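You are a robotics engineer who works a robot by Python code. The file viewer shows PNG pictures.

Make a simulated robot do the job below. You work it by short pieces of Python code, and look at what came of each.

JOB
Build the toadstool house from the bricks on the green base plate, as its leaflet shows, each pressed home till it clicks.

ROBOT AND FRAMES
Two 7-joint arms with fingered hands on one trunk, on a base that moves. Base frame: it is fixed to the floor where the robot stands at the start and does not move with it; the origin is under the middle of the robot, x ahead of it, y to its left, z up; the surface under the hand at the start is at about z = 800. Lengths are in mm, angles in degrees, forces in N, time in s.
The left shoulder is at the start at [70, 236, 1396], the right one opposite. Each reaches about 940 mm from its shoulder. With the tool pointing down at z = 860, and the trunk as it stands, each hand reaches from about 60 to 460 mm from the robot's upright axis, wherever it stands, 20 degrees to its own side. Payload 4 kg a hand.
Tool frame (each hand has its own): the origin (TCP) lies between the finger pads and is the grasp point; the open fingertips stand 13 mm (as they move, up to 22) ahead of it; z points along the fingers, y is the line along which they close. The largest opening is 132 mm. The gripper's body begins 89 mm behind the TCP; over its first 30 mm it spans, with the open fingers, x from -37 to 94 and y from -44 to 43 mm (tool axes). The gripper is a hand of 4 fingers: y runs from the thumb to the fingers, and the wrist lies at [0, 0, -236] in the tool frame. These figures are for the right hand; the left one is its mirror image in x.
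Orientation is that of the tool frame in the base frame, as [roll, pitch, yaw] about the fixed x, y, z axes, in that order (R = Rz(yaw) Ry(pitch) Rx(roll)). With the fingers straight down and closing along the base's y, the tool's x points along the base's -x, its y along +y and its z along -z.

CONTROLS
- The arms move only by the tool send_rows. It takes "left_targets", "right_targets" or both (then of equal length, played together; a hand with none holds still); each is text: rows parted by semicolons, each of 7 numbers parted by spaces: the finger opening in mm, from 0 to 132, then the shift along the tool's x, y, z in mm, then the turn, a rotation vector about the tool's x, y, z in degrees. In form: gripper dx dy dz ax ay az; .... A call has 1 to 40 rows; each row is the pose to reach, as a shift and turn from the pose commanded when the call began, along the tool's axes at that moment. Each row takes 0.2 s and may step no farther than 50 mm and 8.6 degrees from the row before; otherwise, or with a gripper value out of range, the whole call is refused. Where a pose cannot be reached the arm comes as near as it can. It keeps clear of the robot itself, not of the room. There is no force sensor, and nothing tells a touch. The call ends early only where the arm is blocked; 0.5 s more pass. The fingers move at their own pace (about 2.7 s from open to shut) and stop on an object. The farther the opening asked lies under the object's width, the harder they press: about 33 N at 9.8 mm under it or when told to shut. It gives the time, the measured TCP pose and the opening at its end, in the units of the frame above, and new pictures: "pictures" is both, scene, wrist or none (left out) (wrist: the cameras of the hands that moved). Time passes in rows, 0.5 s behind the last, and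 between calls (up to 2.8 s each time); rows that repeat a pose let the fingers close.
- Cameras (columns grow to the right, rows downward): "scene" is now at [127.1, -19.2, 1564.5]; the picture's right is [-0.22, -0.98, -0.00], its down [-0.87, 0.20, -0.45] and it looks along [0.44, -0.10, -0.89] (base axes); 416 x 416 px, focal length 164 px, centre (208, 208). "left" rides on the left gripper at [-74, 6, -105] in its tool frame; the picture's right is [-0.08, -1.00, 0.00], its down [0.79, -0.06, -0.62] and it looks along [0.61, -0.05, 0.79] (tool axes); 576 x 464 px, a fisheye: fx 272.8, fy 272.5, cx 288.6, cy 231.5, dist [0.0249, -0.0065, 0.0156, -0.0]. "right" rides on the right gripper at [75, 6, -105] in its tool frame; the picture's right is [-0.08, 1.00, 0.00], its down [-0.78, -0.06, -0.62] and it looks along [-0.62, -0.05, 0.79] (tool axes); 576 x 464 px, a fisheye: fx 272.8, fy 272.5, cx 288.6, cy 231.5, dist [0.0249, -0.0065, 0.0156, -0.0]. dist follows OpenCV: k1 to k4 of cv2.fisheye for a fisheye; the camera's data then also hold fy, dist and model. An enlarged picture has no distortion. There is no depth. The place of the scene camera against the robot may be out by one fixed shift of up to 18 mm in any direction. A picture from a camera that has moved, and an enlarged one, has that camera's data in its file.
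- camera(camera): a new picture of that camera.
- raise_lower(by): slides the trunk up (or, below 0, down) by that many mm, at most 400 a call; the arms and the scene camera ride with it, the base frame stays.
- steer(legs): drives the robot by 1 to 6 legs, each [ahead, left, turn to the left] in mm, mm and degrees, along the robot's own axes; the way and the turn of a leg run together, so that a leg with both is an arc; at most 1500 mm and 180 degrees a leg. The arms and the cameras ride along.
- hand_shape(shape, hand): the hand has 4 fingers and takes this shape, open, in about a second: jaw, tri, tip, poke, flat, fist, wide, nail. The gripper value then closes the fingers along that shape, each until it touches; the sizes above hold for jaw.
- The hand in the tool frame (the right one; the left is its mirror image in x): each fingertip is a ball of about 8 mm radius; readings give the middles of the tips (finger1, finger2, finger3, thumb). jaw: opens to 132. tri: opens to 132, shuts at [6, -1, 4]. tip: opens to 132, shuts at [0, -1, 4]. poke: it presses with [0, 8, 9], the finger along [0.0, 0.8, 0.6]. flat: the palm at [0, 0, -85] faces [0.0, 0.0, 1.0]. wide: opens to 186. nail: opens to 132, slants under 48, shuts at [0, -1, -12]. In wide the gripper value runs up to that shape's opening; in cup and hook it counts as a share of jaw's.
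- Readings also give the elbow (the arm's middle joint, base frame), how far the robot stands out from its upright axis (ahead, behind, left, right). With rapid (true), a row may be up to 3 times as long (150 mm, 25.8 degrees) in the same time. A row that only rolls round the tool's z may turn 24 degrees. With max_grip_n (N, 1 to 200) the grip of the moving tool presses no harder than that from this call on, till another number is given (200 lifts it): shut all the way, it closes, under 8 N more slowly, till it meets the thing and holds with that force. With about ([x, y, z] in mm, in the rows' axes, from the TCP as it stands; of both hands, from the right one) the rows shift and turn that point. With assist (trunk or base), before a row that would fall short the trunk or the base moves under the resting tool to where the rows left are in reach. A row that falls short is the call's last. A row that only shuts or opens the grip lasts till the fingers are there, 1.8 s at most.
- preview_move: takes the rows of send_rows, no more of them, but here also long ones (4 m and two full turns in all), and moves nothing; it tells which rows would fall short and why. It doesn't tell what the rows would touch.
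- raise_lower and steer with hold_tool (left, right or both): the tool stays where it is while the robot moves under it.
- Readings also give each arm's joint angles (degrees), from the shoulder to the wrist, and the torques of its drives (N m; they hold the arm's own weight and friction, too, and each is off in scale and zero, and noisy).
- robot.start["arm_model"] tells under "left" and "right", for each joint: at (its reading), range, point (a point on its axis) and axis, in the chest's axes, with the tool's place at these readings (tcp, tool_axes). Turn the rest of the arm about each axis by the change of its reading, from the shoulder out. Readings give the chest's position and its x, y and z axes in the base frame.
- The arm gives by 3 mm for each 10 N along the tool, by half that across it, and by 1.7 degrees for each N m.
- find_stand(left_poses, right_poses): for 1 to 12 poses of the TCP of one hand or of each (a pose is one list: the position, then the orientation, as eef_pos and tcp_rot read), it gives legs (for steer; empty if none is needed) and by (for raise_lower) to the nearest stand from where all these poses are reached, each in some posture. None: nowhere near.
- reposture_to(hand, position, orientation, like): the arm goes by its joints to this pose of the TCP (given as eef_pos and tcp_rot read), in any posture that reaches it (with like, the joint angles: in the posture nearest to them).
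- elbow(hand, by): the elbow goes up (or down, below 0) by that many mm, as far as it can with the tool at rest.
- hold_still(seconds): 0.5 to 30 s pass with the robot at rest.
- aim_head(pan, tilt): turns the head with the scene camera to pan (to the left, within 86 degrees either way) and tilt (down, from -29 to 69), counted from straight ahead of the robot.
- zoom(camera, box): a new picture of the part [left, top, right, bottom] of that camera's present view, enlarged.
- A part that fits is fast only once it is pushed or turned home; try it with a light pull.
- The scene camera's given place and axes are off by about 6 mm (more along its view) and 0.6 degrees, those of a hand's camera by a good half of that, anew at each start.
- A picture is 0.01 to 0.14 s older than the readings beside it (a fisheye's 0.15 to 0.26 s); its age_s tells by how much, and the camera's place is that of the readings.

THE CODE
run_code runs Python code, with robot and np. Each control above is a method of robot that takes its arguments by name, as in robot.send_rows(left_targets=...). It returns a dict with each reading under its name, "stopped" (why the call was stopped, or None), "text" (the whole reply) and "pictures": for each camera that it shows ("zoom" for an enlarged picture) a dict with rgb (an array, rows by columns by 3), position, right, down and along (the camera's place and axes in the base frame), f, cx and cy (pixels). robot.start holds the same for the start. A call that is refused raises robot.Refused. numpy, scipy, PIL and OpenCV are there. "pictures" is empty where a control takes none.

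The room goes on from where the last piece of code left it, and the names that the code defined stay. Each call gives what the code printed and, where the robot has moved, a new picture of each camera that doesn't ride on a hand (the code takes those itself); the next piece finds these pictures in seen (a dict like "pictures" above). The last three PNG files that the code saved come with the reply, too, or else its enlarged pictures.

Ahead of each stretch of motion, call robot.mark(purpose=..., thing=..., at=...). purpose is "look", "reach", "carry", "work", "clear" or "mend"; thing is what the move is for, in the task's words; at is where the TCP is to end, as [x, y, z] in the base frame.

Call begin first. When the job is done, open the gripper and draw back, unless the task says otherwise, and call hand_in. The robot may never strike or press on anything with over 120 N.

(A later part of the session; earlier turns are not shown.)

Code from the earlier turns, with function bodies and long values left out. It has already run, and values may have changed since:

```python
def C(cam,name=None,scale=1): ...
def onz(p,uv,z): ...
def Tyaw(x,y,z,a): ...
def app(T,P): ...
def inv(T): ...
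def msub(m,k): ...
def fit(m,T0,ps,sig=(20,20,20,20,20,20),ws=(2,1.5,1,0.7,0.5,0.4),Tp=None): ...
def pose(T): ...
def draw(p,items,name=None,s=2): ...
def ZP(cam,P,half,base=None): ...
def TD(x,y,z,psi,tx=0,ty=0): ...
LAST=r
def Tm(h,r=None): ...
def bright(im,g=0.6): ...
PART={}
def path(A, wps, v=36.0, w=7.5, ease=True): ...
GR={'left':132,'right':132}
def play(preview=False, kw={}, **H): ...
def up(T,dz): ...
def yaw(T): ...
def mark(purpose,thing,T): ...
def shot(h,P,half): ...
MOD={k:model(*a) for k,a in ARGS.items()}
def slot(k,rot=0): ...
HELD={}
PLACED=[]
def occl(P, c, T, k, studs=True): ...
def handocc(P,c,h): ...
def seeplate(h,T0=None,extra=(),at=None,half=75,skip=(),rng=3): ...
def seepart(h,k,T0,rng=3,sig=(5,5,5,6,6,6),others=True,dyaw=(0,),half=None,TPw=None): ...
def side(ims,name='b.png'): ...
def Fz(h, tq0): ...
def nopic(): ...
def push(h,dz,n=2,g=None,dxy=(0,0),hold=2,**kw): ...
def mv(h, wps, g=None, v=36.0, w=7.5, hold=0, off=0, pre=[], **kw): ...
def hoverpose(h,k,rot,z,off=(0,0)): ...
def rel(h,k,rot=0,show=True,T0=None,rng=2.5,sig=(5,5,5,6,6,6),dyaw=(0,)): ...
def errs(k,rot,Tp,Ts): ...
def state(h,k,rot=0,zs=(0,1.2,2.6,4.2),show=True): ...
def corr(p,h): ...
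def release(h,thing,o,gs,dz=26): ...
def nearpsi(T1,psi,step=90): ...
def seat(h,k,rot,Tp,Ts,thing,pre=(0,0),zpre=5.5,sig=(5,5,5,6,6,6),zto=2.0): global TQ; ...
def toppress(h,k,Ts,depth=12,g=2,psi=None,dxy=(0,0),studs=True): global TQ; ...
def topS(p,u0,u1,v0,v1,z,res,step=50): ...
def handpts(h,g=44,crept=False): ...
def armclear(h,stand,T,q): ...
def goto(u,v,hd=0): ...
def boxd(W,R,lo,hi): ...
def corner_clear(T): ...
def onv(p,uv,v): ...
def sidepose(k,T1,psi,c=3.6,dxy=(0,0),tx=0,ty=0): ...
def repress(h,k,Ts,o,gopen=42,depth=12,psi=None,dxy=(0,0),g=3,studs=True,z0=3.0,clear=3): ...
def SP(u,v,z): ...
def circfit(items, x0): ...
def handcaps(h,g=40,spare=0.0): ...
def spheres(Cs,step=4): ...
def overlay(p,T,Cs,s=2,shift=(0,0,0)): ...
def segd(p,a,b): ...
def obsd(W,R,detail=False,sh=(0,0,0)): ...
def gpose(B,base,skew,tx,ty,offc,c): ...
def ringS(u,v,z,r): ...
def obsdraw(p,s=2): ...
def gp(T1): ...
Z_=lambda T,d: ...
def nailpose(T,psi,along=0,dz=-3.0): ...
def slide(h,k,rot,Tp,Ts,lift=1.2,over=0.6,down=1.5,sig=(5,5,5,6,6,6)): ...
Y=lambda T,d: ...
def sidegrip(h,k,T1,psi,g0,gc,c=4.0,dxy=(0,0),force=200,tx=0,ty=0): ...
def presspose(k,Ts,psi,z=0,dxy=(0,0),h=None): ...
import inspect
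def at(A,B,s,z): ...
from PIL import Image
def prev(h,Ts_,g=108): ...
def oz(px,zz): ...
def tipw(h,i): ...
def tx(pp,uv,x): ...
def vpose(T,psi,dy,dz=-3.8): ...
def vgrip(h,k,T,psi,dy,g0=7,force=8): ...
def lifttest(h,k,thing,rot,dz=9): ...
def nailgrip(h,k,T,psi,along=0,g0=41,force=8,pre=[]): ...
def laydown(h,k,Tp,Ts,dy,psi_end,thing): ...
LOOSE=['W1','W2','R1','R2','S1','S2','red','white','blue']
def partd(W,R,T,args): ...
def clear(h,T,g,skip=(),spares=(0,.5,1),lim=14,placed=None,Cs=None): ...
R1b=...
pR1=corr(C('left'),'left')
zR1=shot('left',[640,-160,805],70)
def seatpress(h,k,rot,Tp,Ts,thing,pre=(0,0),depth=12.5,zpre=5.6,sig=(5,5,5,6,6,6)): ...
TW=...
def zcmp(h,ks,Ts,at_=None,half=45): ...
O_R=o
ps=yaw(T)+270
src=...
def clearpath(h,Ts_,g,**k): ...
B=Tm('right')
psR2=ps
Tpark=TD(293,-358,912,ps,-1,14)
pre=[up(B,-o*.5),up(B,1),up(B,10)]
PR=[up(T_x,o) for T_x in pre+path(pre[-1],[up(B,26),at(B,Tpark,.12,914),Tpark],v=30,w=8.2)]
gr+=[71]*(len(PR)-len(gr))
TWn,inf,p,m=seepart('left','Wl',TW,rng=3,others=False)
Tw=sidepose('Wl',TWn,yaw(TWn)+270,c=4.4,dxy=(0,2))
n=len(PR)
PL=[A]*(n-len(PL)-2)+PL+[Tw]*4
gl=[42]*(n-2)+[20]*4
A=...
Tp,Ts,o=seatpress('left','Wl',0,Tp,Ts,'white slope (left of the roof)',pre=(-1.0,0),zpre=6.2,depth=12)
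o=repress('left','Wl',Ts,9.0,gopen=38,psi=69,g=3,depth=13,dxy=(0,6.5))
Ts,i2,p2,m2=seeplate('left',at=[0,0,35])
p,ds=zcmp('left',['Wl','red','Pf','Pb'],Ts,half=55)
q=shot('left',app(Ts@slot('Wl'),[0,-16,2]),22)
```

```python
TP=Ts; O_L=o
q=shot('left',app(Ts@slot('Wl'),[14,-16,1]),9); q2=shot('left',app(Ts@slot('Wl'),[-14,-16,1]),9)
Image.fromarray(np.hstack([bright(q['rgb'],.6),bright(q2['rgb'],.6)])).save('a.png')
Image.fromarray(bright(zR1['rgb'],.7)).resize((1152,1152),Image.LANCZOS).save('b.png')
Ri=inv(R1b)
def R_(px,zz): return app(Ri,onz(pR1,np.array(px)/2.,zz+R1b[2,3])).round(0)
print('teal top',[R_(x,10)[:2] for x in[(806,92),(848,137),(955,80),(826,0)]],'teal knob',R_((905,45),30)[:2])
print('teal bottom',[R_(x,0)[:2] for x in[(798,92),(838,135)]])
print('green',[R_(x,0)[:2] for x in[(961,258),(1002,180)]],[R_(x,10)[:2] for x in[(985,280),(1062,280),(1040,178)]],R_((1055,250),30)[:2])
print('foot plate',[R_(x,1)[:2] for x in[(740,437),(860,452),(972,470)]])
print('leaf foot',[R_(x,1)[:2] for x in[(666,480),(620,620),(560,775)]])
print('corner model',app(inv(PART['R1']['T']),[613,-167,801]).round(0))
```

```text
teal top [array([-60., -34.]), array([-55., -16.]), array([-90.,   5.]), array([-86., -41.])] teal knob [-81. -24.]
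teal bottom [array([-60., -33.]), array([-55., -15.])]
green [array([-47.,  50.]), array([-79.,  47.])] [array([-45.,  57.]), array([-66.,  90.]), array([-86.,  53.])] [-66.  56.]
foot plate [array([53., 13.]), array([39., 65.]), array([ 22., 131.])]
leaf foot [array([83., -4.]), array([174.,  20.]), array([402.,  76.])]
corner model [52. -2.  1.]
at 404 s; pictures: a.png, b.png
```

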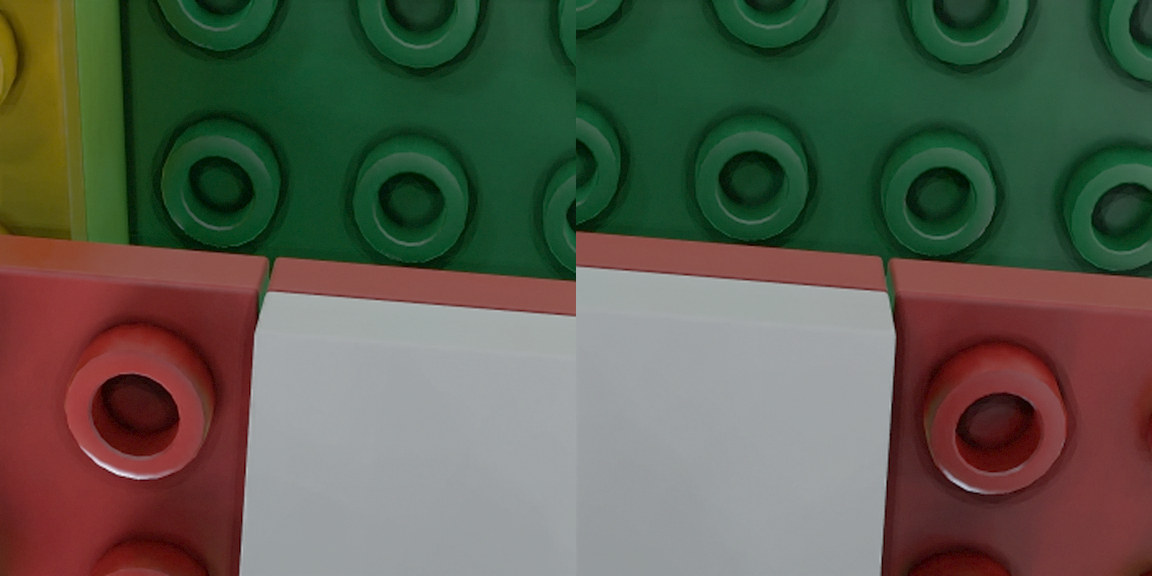

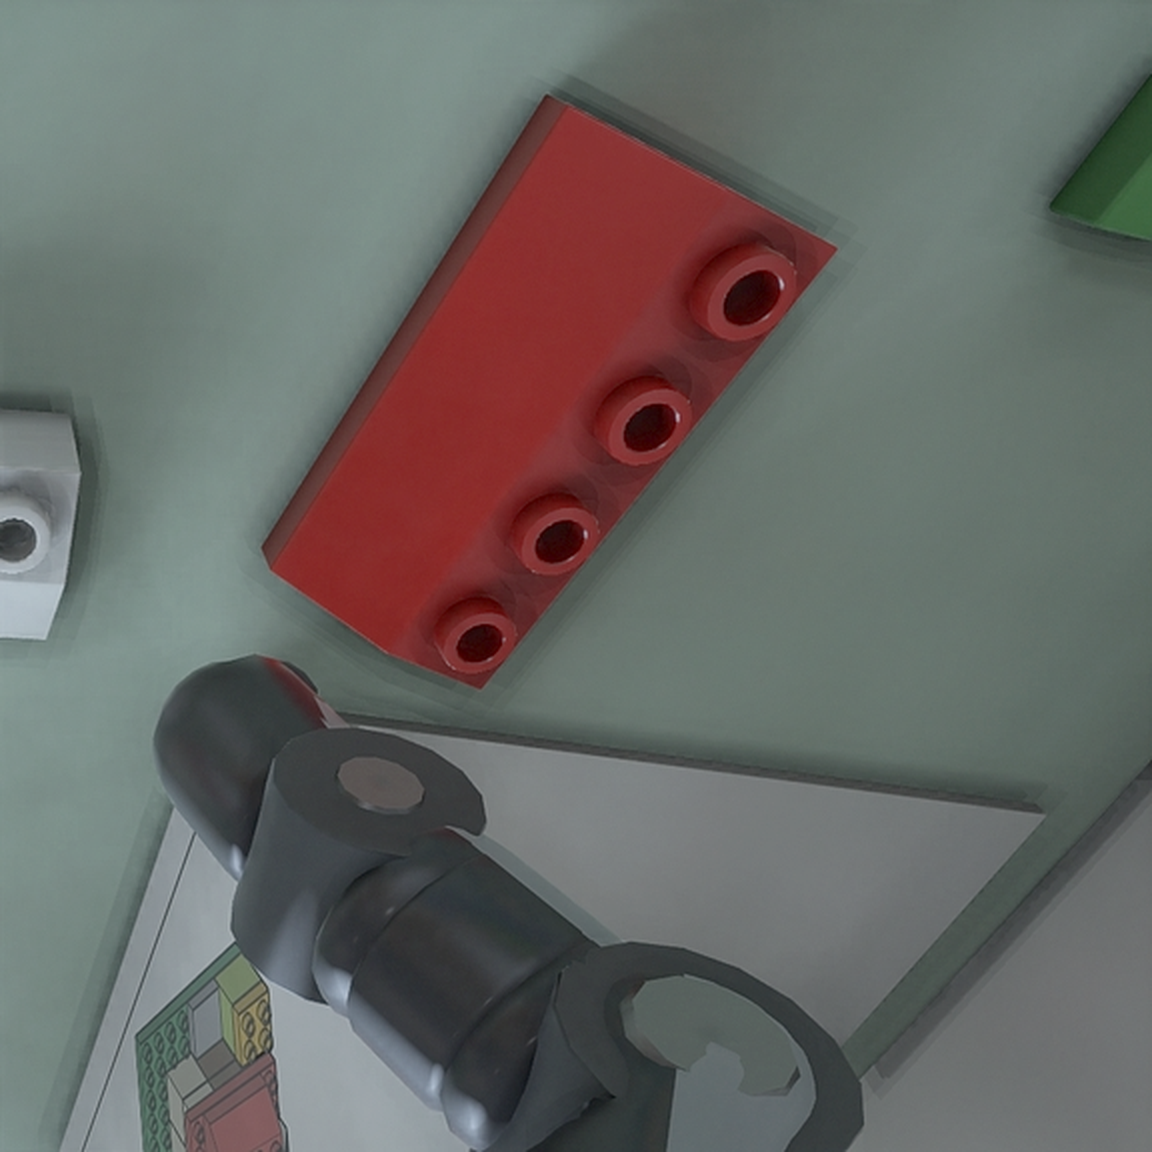

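```python
T0=PART['R1']['T']; psi=yaw(T0)+180
Td=sidepose('Rb',T0,psi,c=19.2-11.2); Th=up(Td,42); A=Tm('left'); o=O_L-1.5
print(clearpath('left',[up(Td,z_) for z_ in(0,20,40)],44,skip=('R1',),lim=30,spares=(0,)))
pre=[up(A,-o*.5),up(A,1),up(A,10)]
PL=[up(T_x,o) for T_x in pre+path(pre[-1],[at(A,Th,.08,908),at(A,Th,.8,890),Th],v=36,w=8.2)+[Th,Th]]; gl=[3,3,3,20,44]; gl+=[44]*(len(PL)-len(gl))
T2_=PART['R2']['T']; Tgr=sidepose('Rf',T2_,psR2,c=3.8,dxy=(0,1),ty=14,tx=-1); Thr=up(Tgr,62); B=Tm('right')
PR=path(B,[Thr],v=8); PR=[B]*(len(PL)-len(PR)-2)+PR+[Thr]*2
mark('reach','red 2x4 slopes (front and back of the roof)',Td)
if play(preview=True,left=(PL,gl),right=(PR,71)):
    play(left=(PL,gl),right=(PR,71))
    TR1,inf,p,m=seepart('left','Rb',T0,rng=4,others=False); print(pose(TR1),inf['inl'])
    T1,i3,p3,m3=seepart('right','Rf',T2_,rng=4,others=False); print(pose(T1),i3['inl'])
    TsR,i2,p2,m2=seeplate('right',at=[20,0,35]); print(pose(TsR),i2['inl'],pose(inv(TsR)@T1)); p4,ds=zcmp('right',['Wl','red','Wr','Pf','Pb'],TsR,half=60)
    side([draw(p,[(m,TR1)],s=1),draw(p3,[(m3,T1)],s=1)]); pr2=corr(C('right'),'right'); pl2=corr(C('left'),'left'); Image.fromarray(np.hstack([bright(pl2['rgb'],.75),bright(pr2['rgb'],.75)])).resize((1728,696),Image.LANCZOS).save('r.png')
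```

```text
{'leaf': 8.0}
every row is in reach
left [ 639.1 -124.   853.2] [ 179.3   -0.4 -124.2] w 43.5 q [  96.    8. -128.   62.  -59.   22.  -45.] t 407.7
right [ 297.7 -336.   882.9] [178.9 -13.8 -16.4] w 71.0 q [ 102.   45. -124.  136.  -65.  -26.  -99.] t 407.7
[ 644.08 -126.15  800.15    0.42   -0.09 -124.05] 0.91
[ 297.19 -336.55  799.58    0.04    0.18 -106.98] 0.97
[ 365.52 -239.04  800.24   -0.2    -0.16 -111.62] 0.59 [115.83 -27.59  -1.09   0.25   0.33   4.64]
[('Wl', -0.03, 0.6, 146), ('red', 0.01, 0.68, 225), ('Wr', 0.11, 0.71, 202), ('Pf', -0.12, 0.62, 453), ('Pb', -0.03, 0.7, 581)]
at 408 s; pictures: scene, b.png, r.png
```

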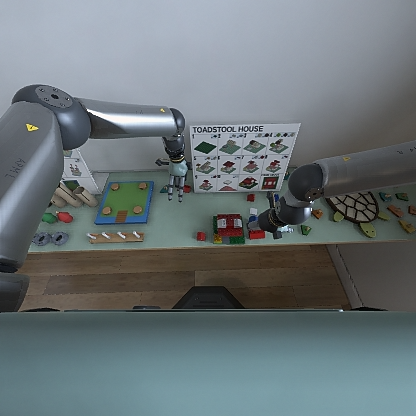

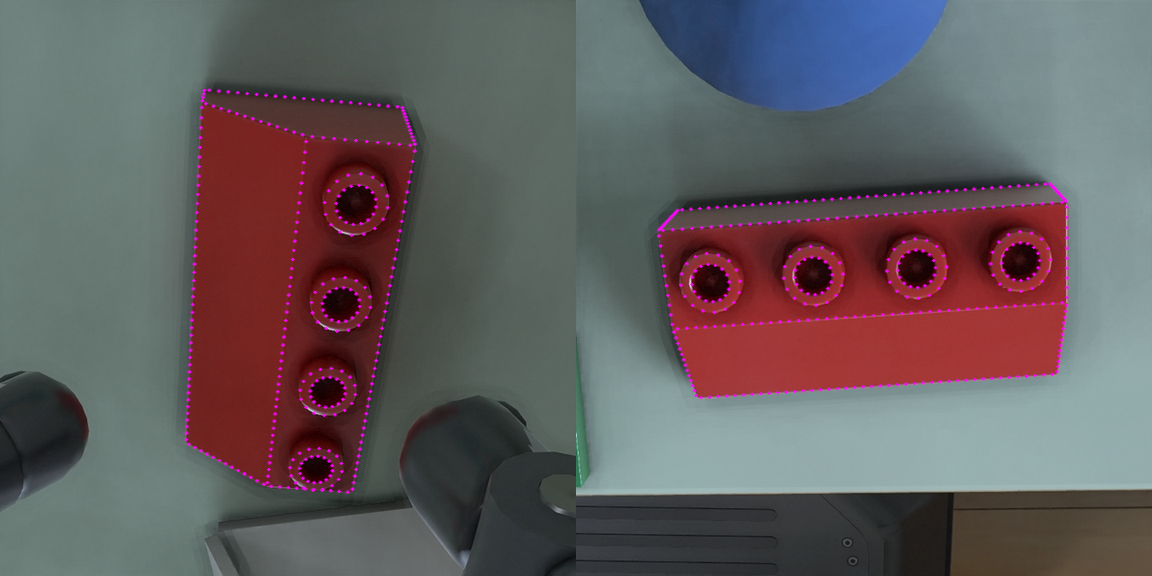

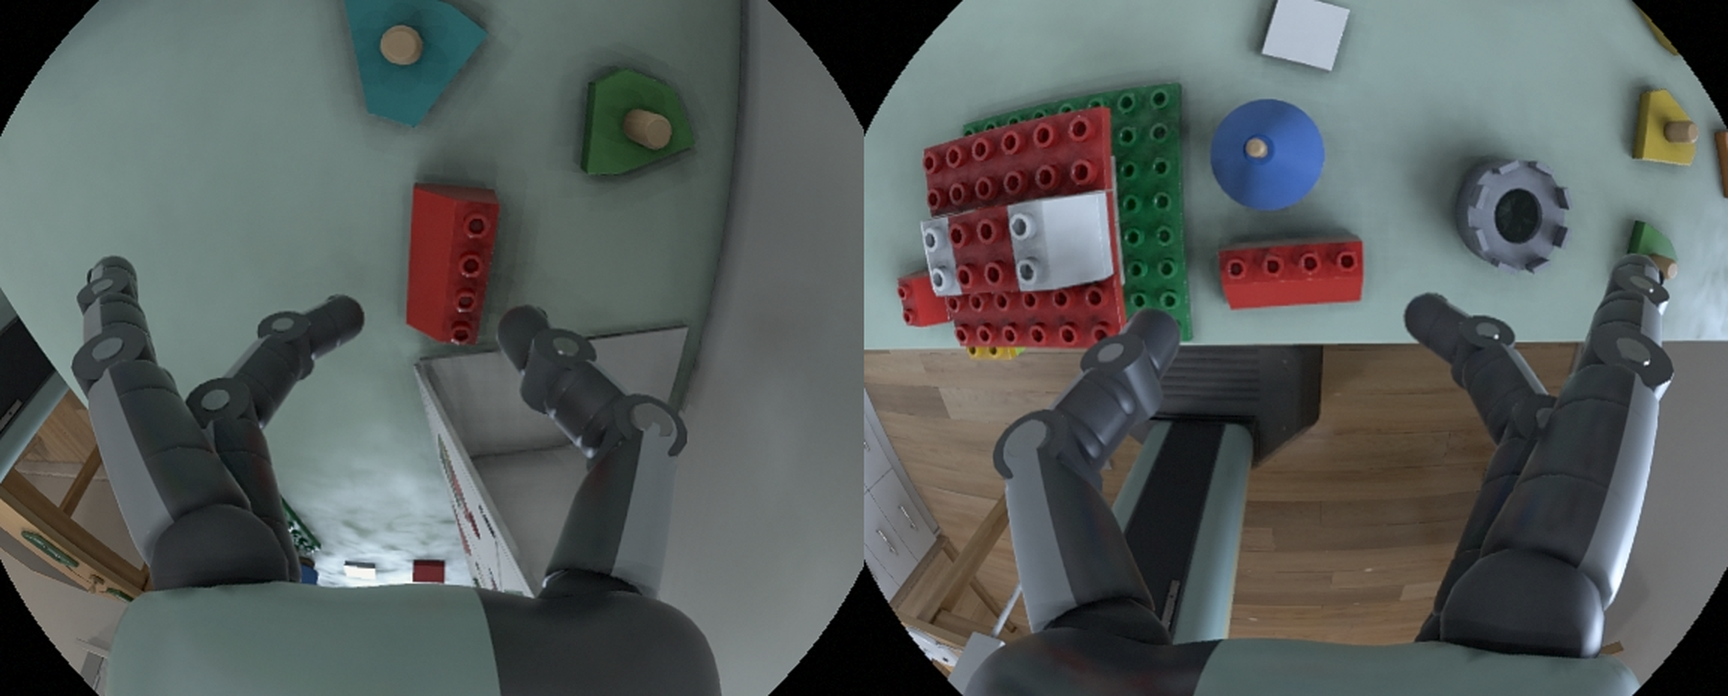

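```python
TP=TsR; PART['R2']['T']=T1; PART['R1']['T']=TR1
topr=(np.array([[1472,215],[1480,180],[1505,163],[1540,163],[1566,195],[1568,230],[1550,262],[1520,270],[1485,250]])-[864,0])/1.5
Q=onz(pr2,topr,824.5)[:,:2]; A_=np.c_[2*Q,np.ones(len(Q))]; s=np.linalg.lstsq(A_,(Q**2).sum(1),rcond=None)[0]; print('ring',s[:2],np.sqrt(s[2]+s[0]**2+s[1]**2))
topr=(np.array([[1211,152],[1228,114],[1268,99],[1308,114],[1325,152],[1308,194],[1268,210],[1228,194]])-[864,0])/1.5
for zz in (820,825,830):
    Q=onz(pr2,topr,zz)[:,:2]; A_=np.c_[2*Q,np.ones(len(Q))]; s=np.linalg.lstsq(A_,(Q**2).sum(1),rcond=None)[0]; print('cone',zz,s[:2],np.sqrt(s[2]+s[0]**2+s[1]**2))
psR2=yaw(T1)+270
for g_,sh_,ty_,tx_ in[(71,0,14,-1),(76,4,14,-1),(82,7,14,-1),(82,7,18,-1),(82,7,14,0),(82,7,18,0),(88,10,16,0)]:
    Tg=sidepose('Rf',T1,psR2,c=3.6,dxy=(sh_,1),ty=ty_,tx=tx_); print(g_,sh_,ty_,tx_,clearpath('right',[up(Tg,z_) for z_ in range(0,66,5)],g_,skip=('R2',),spares=(0,),lim=10),clear('right',Tg,64,skip=('R2',),spares=(.25,),lim=8))
print(LAST['right_fingertips'])
nopic()
```

```text
ring [ 292.64863773 -446.5776259 ] 26.22825955871573
cone 820 [ 352.54184475 -346.71522933] 23.795228887670962
cone 825 [ 352.18236896 -346.95769255] 23.11824192929971
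cone 830 [ 351.82289317 -347.20015577] 22.44125497093657
71 0 14 -1 {'@Pf': -0.0, '@base': 1.1, 'ring': 5.4} {'@Pf': 1.9, '@base': 3.7, 'ring': 1.4}
76 4 14 -1 {'@Pf': 2.6, '@base': 2.1, 'ring': 5.4} {'@Pf': 4.9, '@base': 7.0, 'ring': 1.4}
82 7 14 -1 {'@Pf': 3.5, '@base': 2.0, 'ring': 5.4} {'@Pf': 7.3, 'ring': 1.4}
82 7 18 -1 {'@Pf': 3.6, '@base': 2.0, 'ring': 6.6} {'@Pf': 7.0, 'ring': 2.7}
82 7 14 0 {'@Pf': 3.8, '@base': 2.6, 'ring': 3.6} {'ring': -0.2}
82 7 18 0 {'@Pf': 3.9, '@base': 2.6, 'ring': 4.9} {'ring': 1.1}
88 10 16 0 {'@Pf': 3.9, '@base': 2.6, 'ring': 4.3} {'ring': 0.4}
[[22.7, 102.0, -11.6], [0.3, 42.9, 5.4], [-22.8, 101.9, -10.7], [-0.5, -44.5, 4.2]]
at 408 s; pictures: z.png
```

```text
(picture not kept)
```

```python
exec(inspect.getsource(clear).replace("[362,-352]","[352.5,-347]").replace("[21,21,3,3]","[23,23,3,3]")) if False else None
src=src.replace("[362,-352]","[352.5,-347]").replace("[21,21,3,3]","[23,23,3,3]"); exec(src)
Tg=sidepose('Rf',T1,psR2,c=3.6,dxy=(6,1.5),ty=18,tx=-0.5); B=Tm('right')
mark('reach','red 2x4 slope (front of the roof)',Tg)
Ps=path(B,[up(Tg,50),up(Tg,14),Tg],v=12,w=4)+[Tg]; gs=[80]*len(Ps)
Ps+=[Tg,up(Tg,2),up(Tg,8),up(Tg,18),up(Tg,28),up(Tg,34),up(Tg,34)]; gs+=[50]*7
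if play(preview=True,right=(Ps,gs)):
    play(kw=dict(max_grip_n=11),right=(Ps,gs)); print(LAST['right_fingertips'])
    Tq,i1,p1,m1=seepart('right','Rf',Tm('right')@inv(Tg)@T1@Tyaw(6,0,0,0),rng=5,others=False); HELD['right']=inv(Tm('right'))@Tq; print('held',pose(HELD['right']),i1['inl'])
    LOOSE.remove('R2')
    if i1['inl']>0.7 and 55<LAST['right_grip_width']<66:
        Th=hoverpose('right','Rf',0,10,(0,-6)); A=Tm('right'); zup=Th[2,3]+8; mark('carry','red 2x4 slope (front of the roof)',Th)
        mv('right',[up(A,zup-A[2,3]-6),at(A,Th,.12,zup),at(A,Th,.9,zup),Th],v=26,hold=2,max_grip_n=200)
        Tp,Ts,p=rel('right','Rf',0); print(pose(HELD['right']),LAST['right_fingertips'])
    else: side([draw(p1,[(m1,Tq)],s=1)])
```

```text
every row is in reach
right [ 294.8 -342.4  852.8] [179.6 -18.1 -16.9] w 58.3 q [  94.   49. -123.  136.  -62.  -37. -105.] t 411.7
[[23.0, 80.0, 3.1], [-0.2, 36.0, 5.6], [-22.8, 78.6, 4.3], [-0.2, -39.9, 3.4]]
held [ -5.88  -0.31  17.68 161.82  -0.39  89.38] 0.98
right [ 328.5 -225.7  878.7] [179.3 -18.  -21.9] w 57.9 q [ 100.   16. -122.  133.  -70.  -28.  -65.] t 413.8
Rf err(i,j,z,tilt,yaw) [ 1.3  -4.73 10.09 -0.29 -0.41  0.22] inl 0.94 0.87 sd [0.1  0.08 0.19] | plate [ 362.89 -238.19  799.36 -111.57] | cam [ -2.04  -9.92 138.89]
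[ -5.69   0.16  17.12 161.69  -0.56  89.37] [[23.4, 77.4, 4.3], [-0.2, 36.0, 5.6], [-22.4, 77.6, 1.8], [0.3, -38.4, 2.9]]
at 414 s; pictures: scene, b.png
```

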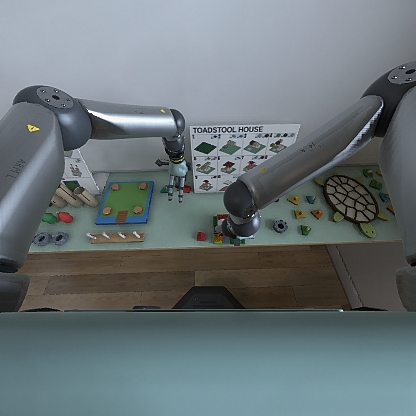

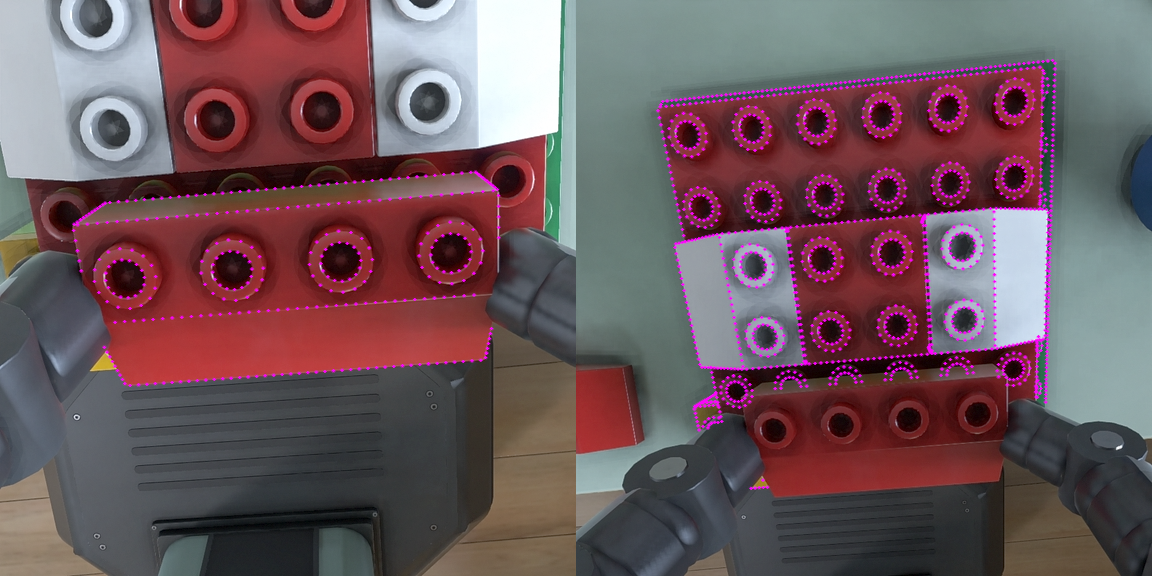

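```python
print('tips in part',app(inv(HELD['right']),np.array(LAST['right_fingertips'])[[1,3]]).round(1))
def seatpress(h,k,rot,Tp,Ts,thing,pre=(0,0),depth=12.5,zpre=5.6,sig=(5,5,5,6,6,6),lat=(0,0)):
    Tp,Ts,ok=seat(h,k,rot,Tp,Ts,thing,pre=pre,zpre=zpre,sig=sig); e=errs(k,rot,Tp,Ts)
    if not ok and e[2]>3.7 and max(abs(e[:2]))<1.3:
        Tp,Ts,ok=slide(h,k,rot,Tp,Ts,lift=1.2,over=0.35,down=2.0,sig=sig)
    print('engaged',ok)
    if not ok: rel(h,k,rot); return Tp,Ts,None
    mark('work',thing+': press home',up(Tm(h),-3)); A=Tm(h); push(h,depth,n=4,hold=2,dxy=(Ts[:2,:2]@np.array(lat,float)),max_grip_n=200)
    o=Tm(h)[2,3]-(A[2,3]-depth-1); print('F',Fz(h,TQ),'o',round(o,1),LAST[h+'_fingertips'])
    T,Ts=state(h,k,rot); print('tips in part',app(inv(T)@Tm(h),np.array(LAST[h+'_fingertips'])[[1,3]]).round(1)); return T,Ts,o
Tp,Ts,o=seatpress('right','Rf',0,Tp,Ts,'red 2x4 slope (front of the roof)',pre=(0,-1.0),zpre=6.2,depth=14,lat=(0,1.3))
if o is not None:
    PLACED.append('Rf'); p,ds=zcmp('right',['Rf','red','Wr','Pb'],Ts,half=55); side([draw(p,ds,s=1)],'c.png')
```

```text
tips in part [[ 35.8   1.1  12.9]
 [-38.6   1.7  15.2]]
right [ 336.5 -224.7  875.6] [179.9 -18.4 -22.6] w 57.9 q [ 100.   16. -122.  132.  -70.  -29.  -65.] t 414.6
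Rf err(i,j,z,tilt,yaw) [-0.99 -0.28  6.4   0.19  0.15 -0.32] inl 0.9 0.88 sd [0.11 0.11 0.21] | plate [ 366.03 -237.64  799.91 -111.58] | cam [ -2.04  -9.95 138.87]
right [ 334.8 -226.7  872.3] [179.9 -18.3 -22. ] w 57.8 q [  99.   16. -122.  132.  -69.  -29.  -67.] t 415.9
Rf err(i,j,z,tilt,yaw) [-0.01 -0.05  3.25  0.24  0.09  0.09] inl 0.91 0.89 sd [0.11 0.11 0.21] | plate [ 364.38 -238.65  799.99 -111.47] | cam [ -1.94  -9.86 138.62]
[-0.2 -1.5 -1.6]
engaged True
right [ 336.  -225.7  868.7] [-179.6  -18.9  -22. ] w 57.5 q [  98.   16. -122.  131.  -68.  -31.  -68.] t 417.2
F [  0.6   4.  -30.3] o 11.4 [[23.4, 77.4, 4.3], [-0.2, 36.0, 5.6], [-22.4, 77.6, 1.8], [0.3, -38.4, 2.9]]
Rf state(i,j,z,tilt,yaw) [ 0.   -0.01  0.28 -0.64  0.2   0.09] inl 0.88 0.88 sd [0.21 0.21 0.27]
tips in part [[ 35.1   1.4  10.9]
 [-39.3   1.7  13.8]]
[('Rf', -0.21, 0.63, 289), ('red', 0.14, 0.85, 212), ('Wr', -0.26, 0.94, 189), ('Pb', -0.02, 0.95, 490)]
at 417 s; pictures: scene, z.png, b.png, c.png
```

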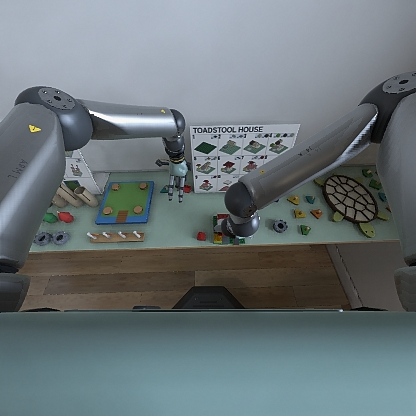

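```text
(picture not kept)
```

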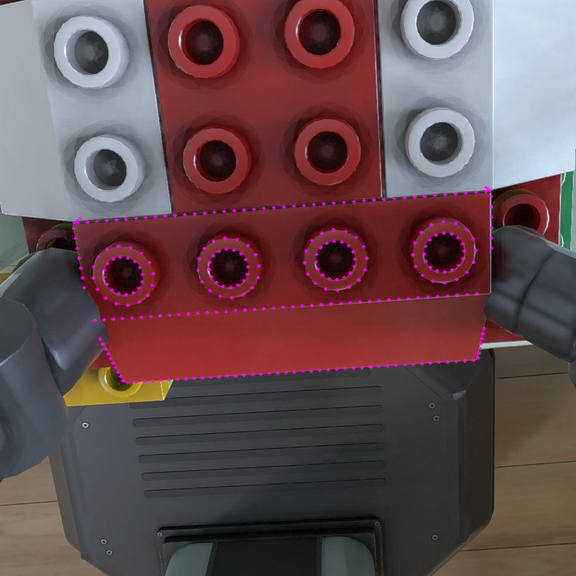

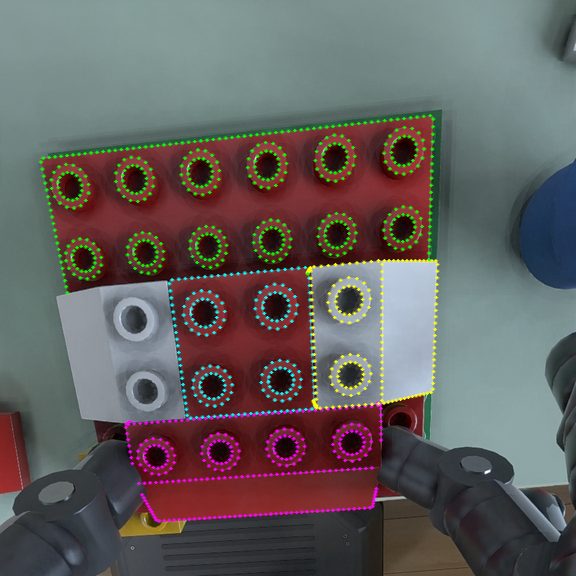

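```python
psi=yaw(Ts)+270
mark('work','red 2x4 slope (front): press home from the top',presspose('Rf',Ts,psi,z=3.6,dxy=(0,6.5)))
def repress2(h,k,Ts,o,gopen,depth,psi,dxy=(0,0),g=3,studs=True,wait=3):
    A=Tm(h); G=presspose(k,Ts,psi,z=(3.6 if studs else 0),dxy=dxy); U=up(G,8); rise=U[2,3]-A[2,3]
    Ps=[up(A,-o*.5),up(A,-.5),up(A,-.5)]+path(A,[up(A,rise*0.75),U],v=12,w=6,ease=False); gs=[GR[h],GR[h]]+[gopen]*(len(Ps)-3)+[g]
    n=int(np.ceil((depth+4)/4)); Pd=[U]+[up(G,4-(depth+4)*i/n) for i in range(n+1)]; Pd+=[Pd[-1]]*2
    play(**{h:([up(T_x,o) for T_x in Ps+Pd],gs+[g]*len(Pd))})
    o=Tm(h)[2,3]-Pd[-1][2,3]; print('F',Fz(h,TQ),'offset',round(o,1),LAST[h+'_fingertips']); return o
o=repress2('right','Rf',Ts,10.5,70,19,psi,dxy=(0,6.5))
T,Ts=state('right','Rf',0); p,ds=zcmp('right',['Rf','red','Wr','Pb'],Ts,half=55)
```

```text
right [ 344.3 -224.9  879.8] [-178.7    0.2  -21.7] w 18.6 q [ 100.   23. -118.  120.  -64.   -3.  -86.] t 422.1
F [  3.8   0.9 -34.8] offset 10.9 [[22.7, 94.4, -4.4], [1.2, -7.0, -4.8], [-23.2, 98.2, -7.2], [0.1, -18.5, -0.4]]
Rf state(i,j,z,tilt,yaw) [-0.01  0.01 -0.33  0.06  0.72  0.02] inl 0.22 0.25 sd [0.37 0.5  0.62]
[('Rf', -1.47, 0.24, 184), ('red', 0.02, 0.23, 257), ('Wr', 0.0, 0.35, 215), ('Pb', 0.15, 0.19, 544)]
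at 427 s; pictures: scene, b.png
```

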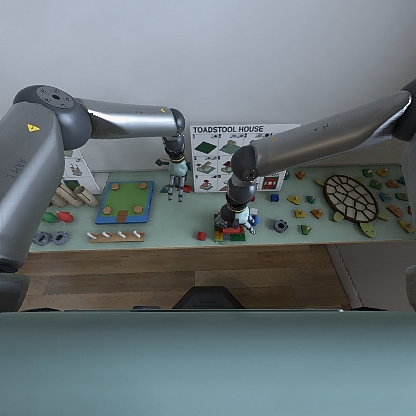

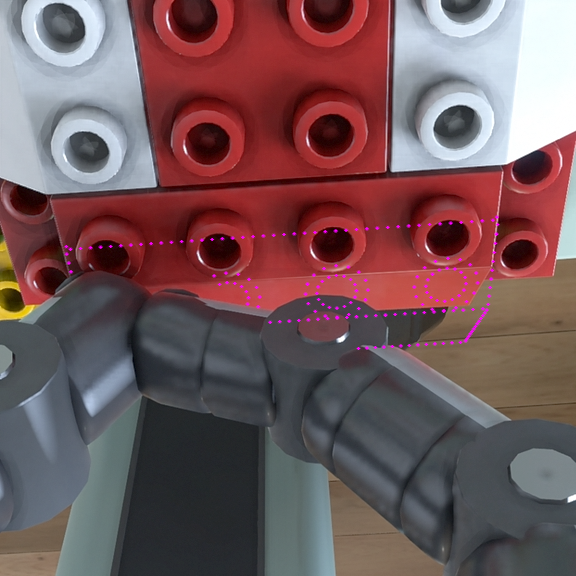

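```python
best=None
for dj in (6,10,14):
    for di in(-4,0,4):
        Ts_,i2,p2,m2=seeplate('right',T0=TP@Tyaw(di,dj,0,0),at=[0,0,35],rng=3)
        if best is None or i2['inl']>best[1]['inl']: best=(Ts_,i2,p2,m2)
        if i2['inl']>0.75: break
    if best[1]['inl']>0.75: break
Ts,i2,p2,m2=best; print(pose(Ts),i2['inl'],pose(inv(TP)@Ts)); TP=Ts
T,Ts=state('right','Rf',0,show=False); p,ds=zcmp('right',['Rf','red','Wr','Wl','Pb','Pf'],Ts,half=60)
print('tips in part',app(inv(T)@Tm('right'),np.array(LAST['right_fingertips'])[[1,3]]).round(1))
side([draw(p2,[(m2,Ts)],s=1),draw(p,ds,s=1)]); Image.fromarray(bright(C('right')['rgb'],.75)).resize((1152,928)).save('r.png')
```

```text
[ 372.78 -244.11  799.89   -0.07    0.29 -111.39] 0.75 [ 2.04  8.62 -0.33  0.12  0.46  0.23]
Rf state(i,j,z,tilt,yaw) [-0.02  0.   -0.18  0.84 -0.2  -0.02] inl 0.76 0.76 sd [0.2  0.27 0.27]
[('Rf', 0.24, 0.6, 249), ('red', 0.11, 0.68, 257), ('Wr', 0.12, 0.81, 215), ('Wl', 0.07, 0.74, 214), ('Pb', -0.22, 0.95, 552), ('Pf', 0.02, 0.59, 145)]
tips in part [[-14.8   0.1  33.8]
 [-26.4  -1.   29.6]]
at 451 s; pictures: z.png, b.png, r.png
```

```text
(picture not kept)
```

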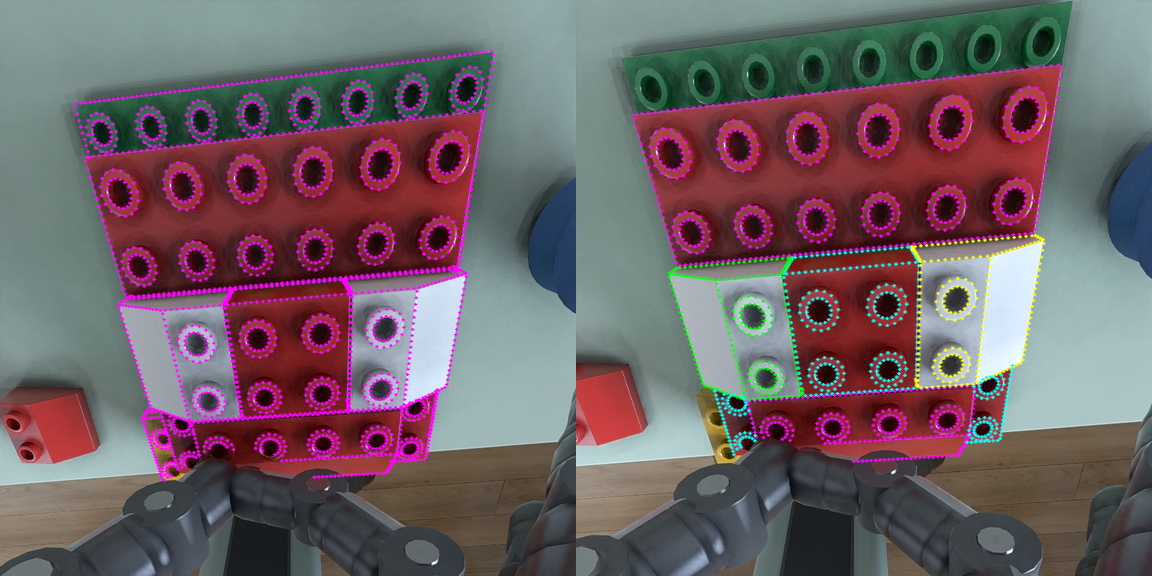

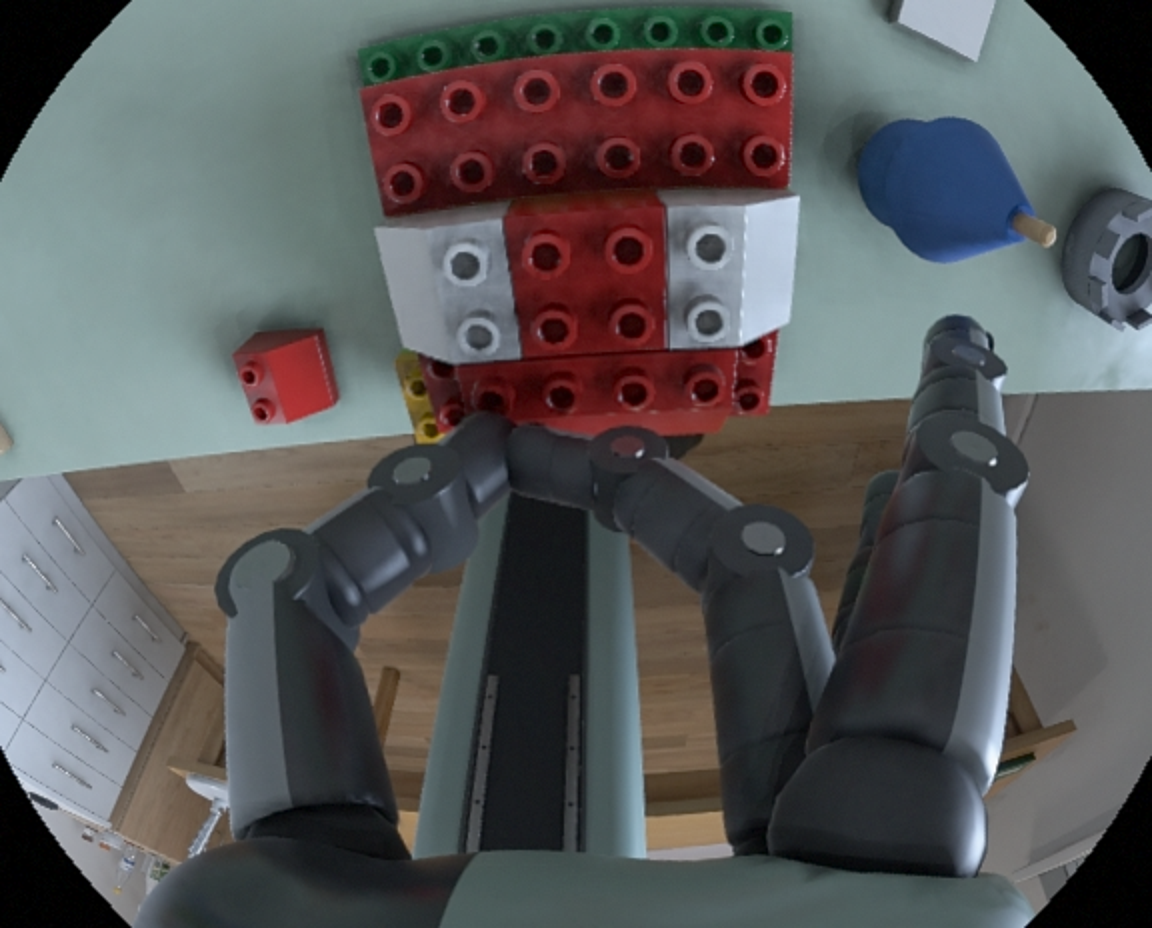

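```python
A=Tm('right'); mark('clear','red 2x4 slope (front of the roof)',up(A,22))
play(right=([up(A,5),up(A,11),up(A,18),up(A,27),up(A,32),up(A,32),up(A,32)],[3,3,3,10,20,20,20]))
Ts,i2,p2,m2=seeplate('right',at=[0,0,35],rng=4); print(pose(Ts),i2['inl']); TP=Ts
T,Ts=state('right','Rf',0,show=False); p,ds=zcmp('right',['Rf','red','Wr','Wl','Pb','Pf'],Ts,half=60)
zs=ZP('scene',app(TP,[0,-40,50]),55)
side([draw(p,ds,s=1),shot('right',app(Ts@slot('Rf'),[0,10,19]),38)['rgb']]); Image.fromarray(bright(zs['rgb'],.7)).resize((1000,1000),Image.LANCZOS).save('s.png')
```

```text
right [ 343.2 -228.8  900.1] [179.3   0.8 -21.9] w 18.9 q [ 103.   23. -116.  121.  -67.    0.  -84.] t 453.0
[ 372.68 -245.46  800.48   -0.06   -0.1  -111.22] 0.75
Rf state(i,j,z,tilt,yaw) [-0.03 -0.01 -0.29  0.82 -0.19  0.01] inl 0.88 0.76 sd [0.19 0.2  0.24]
[('Rf', 0.24, 0.72, 283), ('red', 0.06, 0.7, 257), ('Wr', 0.08, 0.78, 216), ('Wl', 0.07, 0.8, 214), ('Pb', -0.19, 0.97, 552), ('Pf', 0.03, 0.68, 176)]
at 453 s; pictures: scene, z.png, b.png, s.png
```

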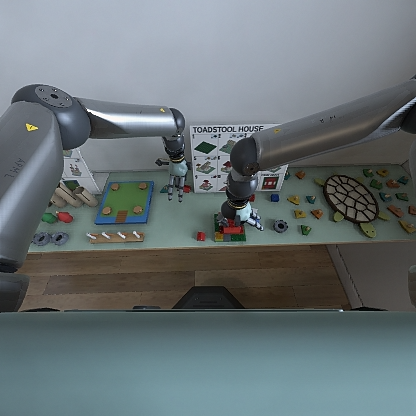

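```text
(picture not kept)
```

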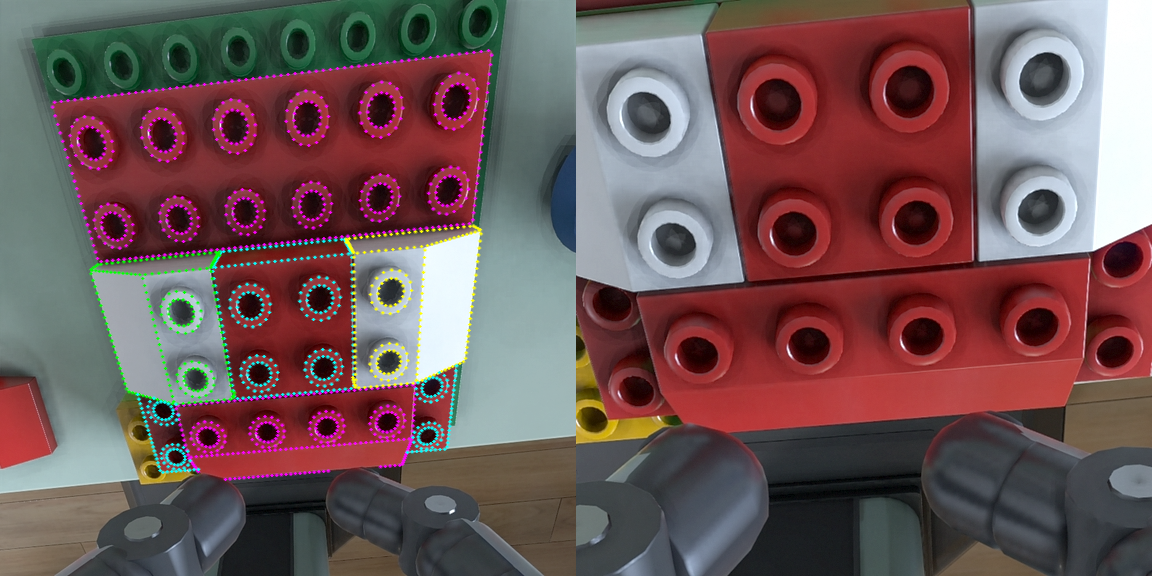

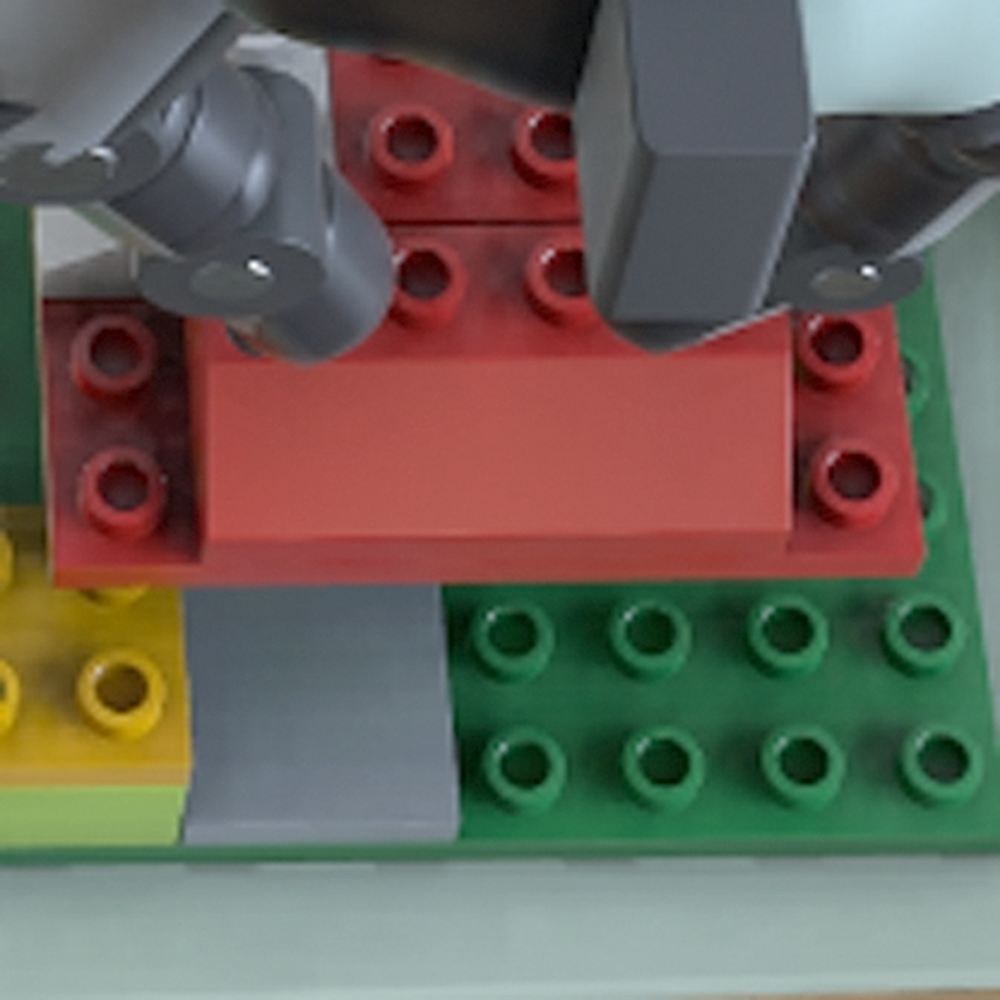

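```python
def free(h,ks,Ts,half=60,c=None,sig=(.1,.1,3,3,3,.3)):
    c=app(Ts,[0,0,55]) if c is None else c; p=shot(h,c,half); ds=[]
    for k in ks:
        T0=Ts@slot(k); m=MOD[k]; Pw=app(T0,m['P']); ok=~handocc(Pw,p['position'],h)
        for k2 in PLACED:
            if k2!=k: ok&=~occl(Pw,p['position'],Ts@slot(k2),k2,studs=False)
        m=msub(m,ok); T,inf=fit(m,T0,p,sig=sig,ws=(.8,.6,.5,.4,.3)); print(k,errs(k,0,T,Ts),inf['inl'],inf['n'],inf['sd'][2:5]); ds.append((m,T))
    return p,ds
p,ds=free('right',['Rf','Pf','Pb','red','Wl','Wr'],Ts)
qs=[shot('right',app(Ts,[s_*38,-17,45]),13)['rgb'] for s_ in(-1,1)]
side([bright(x,.8) for x in qs])
```

```text
Rf [ 0.02  0.   -0.06  0.7  -0.06 -0.01] 0.82 283 [0.17 0.2  0.23]
Pf [ 0.05  0.03 -0.09  0.59 -0.2   0.03] 0.72 176 [0.17 0.54 0.43]
Pb [ 0.02  0.05 -0.15  0.11 -0.1  -0.03] 0.98 552 [0.12 0.35 0.22]
red [ 0.01  0.02  0.3  -0.11 -0.04 -0.04] 0.66 257 [0.31 0.29 0.28]
Wl [ 0.   -0.05  0.03  0.04  0.09  0.01] 0.85 214 [0.25 0.23 0.29]
Wr [-0.03 -0.07 -0.21  0.3   0.15  0.03] 0.87 216 [0.27 0.23 0.3 ]
at 453 s; pictures: b.png
```

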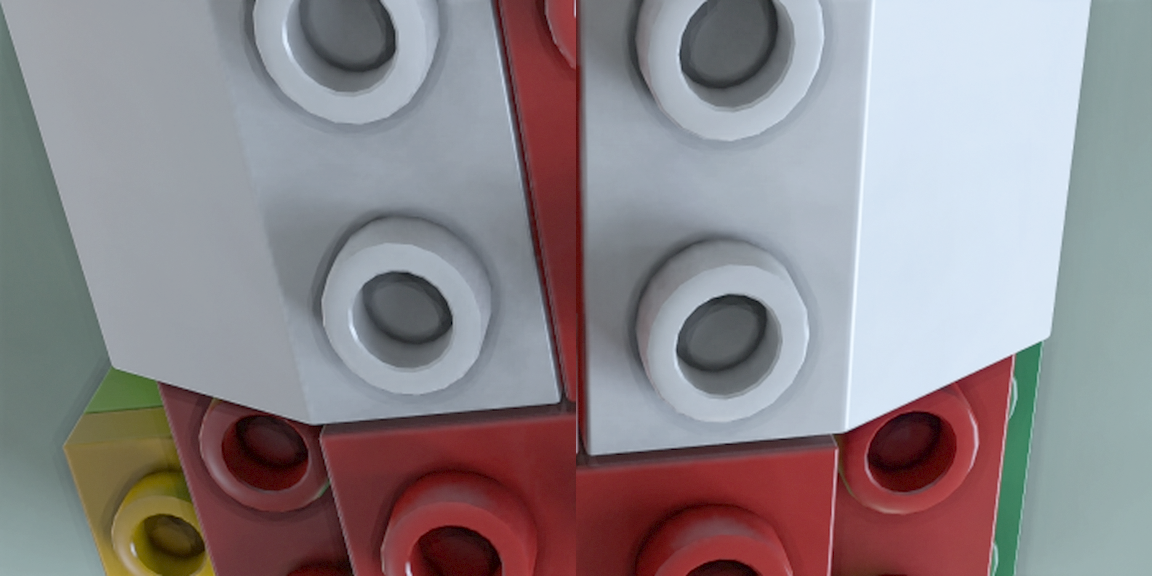

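```python
T2_=Tyaw(471.6,-404,800.4,148.1); PART['S2']['T']=T2_; ps2=yaw(T2_)-90
src=src.replace("[352.5,-347]","[353.5,-348]"); exec(src)
for tx_,ty_ in[(0,0),(3,0),(3,10),(3,-10),(3,20),(3,-20),(5,10),(5,-10)]:
    Tg=sidepose('Sl',T2_,ps2,c=3.6,dxy=(0,2),tx=tx_,ty=ty_); print(tx_,ty_,clearpath('right',[up(Tg,z_) for z_ in range(0,80,10)],39,skip=('S2',),spares=(0,),lim=10),clear('right',Tg,32,skip=('S2',),spares=(.5,1),lim=8))
psi=yaw(Ts)+270; G=presspose('Rf',Ts,psi,z=3.6,dxy=(0,8.6)); mark('mend','red 2x4 slope (front): seat it squarely',G)
TQ=np.array(LAST['right_joint torques'])
Ps=[up(G,10),up(G,6),up(G,4),up(G,1),up(G,-3),up(G,-7),up(G,-10.5),up(G,-10.5),up(G,-10.5)]
play(right=(Ps,3)); o=Tm('right')[2,3]-Ps[-1][2,3]; print(Fz('right',TQ),o,LAST['right_fingertips'])
A=Tm('right'); mark('clear','red 2x4 slope (front of the roof)',up(A,18))
play(right=([up(A,o*.5),up(A,o+1),up(A,o+9),up(A,o+17),up(A,o+20),up(A,o+20)],[3,3,3,20,39,39]))
Ts,i2,p2,m2=seeplate('right',at=[0,0,35],rng=4); print(pose(Ts),i2['inl']); TP=Ts
p,ds=free('right',['Rf','Pf','Pb','red','Wl','Wr'],Ts)
qs=[shot('right',app(Ts,[s_*38,-17,45]),13)['rgb'] for s_ in(-1,1)]
side([bright(x,.8) for x in qs])
```

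```text
0 0 {'leaf': 0.7, 'cone': 1.2} {'white': 1.6, 'leaf': 1.9}
3 0 {'leaf': 4.1, 'cone': -1.5} {'white': -2.6, 'leaf': 5.2}
3 10 {'@base': 7.6, 'leaf': 2.1, 'cone': -0.8} {'white': 1.5, '@base': 5.3, 'leaf': 3.3}
3 -10 {'leaf': 5.6, 'cone': -1.4} {'white': -6.5, 'leaf': 6.7}
3 20 {'@base': 4.1, 'leaf': -0.3, 'cone': 0.1} {'white': 5.5, '@base': 3.5, 'leaf': 0.9}
3 -20 {'leaf': 6.5, 'cone': -1.1} {'white': -8.0, 'leaf': 7.6}
5 10 {'@base': 5.7, 'leaf': 4.4, 'cone': -2.3} {'white': -1.3, '@base': 4.0, 'leaf': 5.5}
5 -10 {'leaf': 7.9, 'cone': -2.0} {'white': -8.0}
right [ 350.7 -233.5  887.3] [-179.3   -0.3  -20.8] w 3.8 q [ 101.   24. -117.  119.  -65.   -2.  -88.] t 455.3
[  3.4   0.9 -29.2] 10.316908727661712 [[23.0, 102.4, -12.3], [0.4, 8.1, 4.3], [-22.6, 102.0, -12.0], [0.3, -6.9, 1.2]]
right [ 349.8 -236.2  907.9] [-179.9    0.1  -21. ] w 35.2 q [ 104.   24. -116.  121.  -66.    0.  -86.] t 457.0
[ 373.03 -243.52  800.72   -0.13   -0.06 -112.07] 0.77
Rf [ 0.   -0.   -0.12  0.55 -0.02  0.01] 0.79 266 [0.18 0.21 0.24]
Pf [ 0.04  0.01 -0.11  0.27 -0.26  0.03] 0.77 136 [0.21 0.68 0.43]
Pb [-0.    0.04 -0.15  0.03 -0.25 -0.01] 0.97 552 [0.13 0.35 0.23]
red [ 0.01 -0.01  0.15 -0.06 -0.14 -0.03] 0.69 257 [0.3  0.3  0.28]
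Wl [ 0.   -0.04  0.03  0.09  0.03  0.02] 0.9 214 [0.24 0.23 0.29]
Wr [-0.04 -0.06 -0.15  0.31  0.02  0.06] 0.89 210 [0.28 0.25 0.31]
at 457 s; pictures: scene, b.png
```

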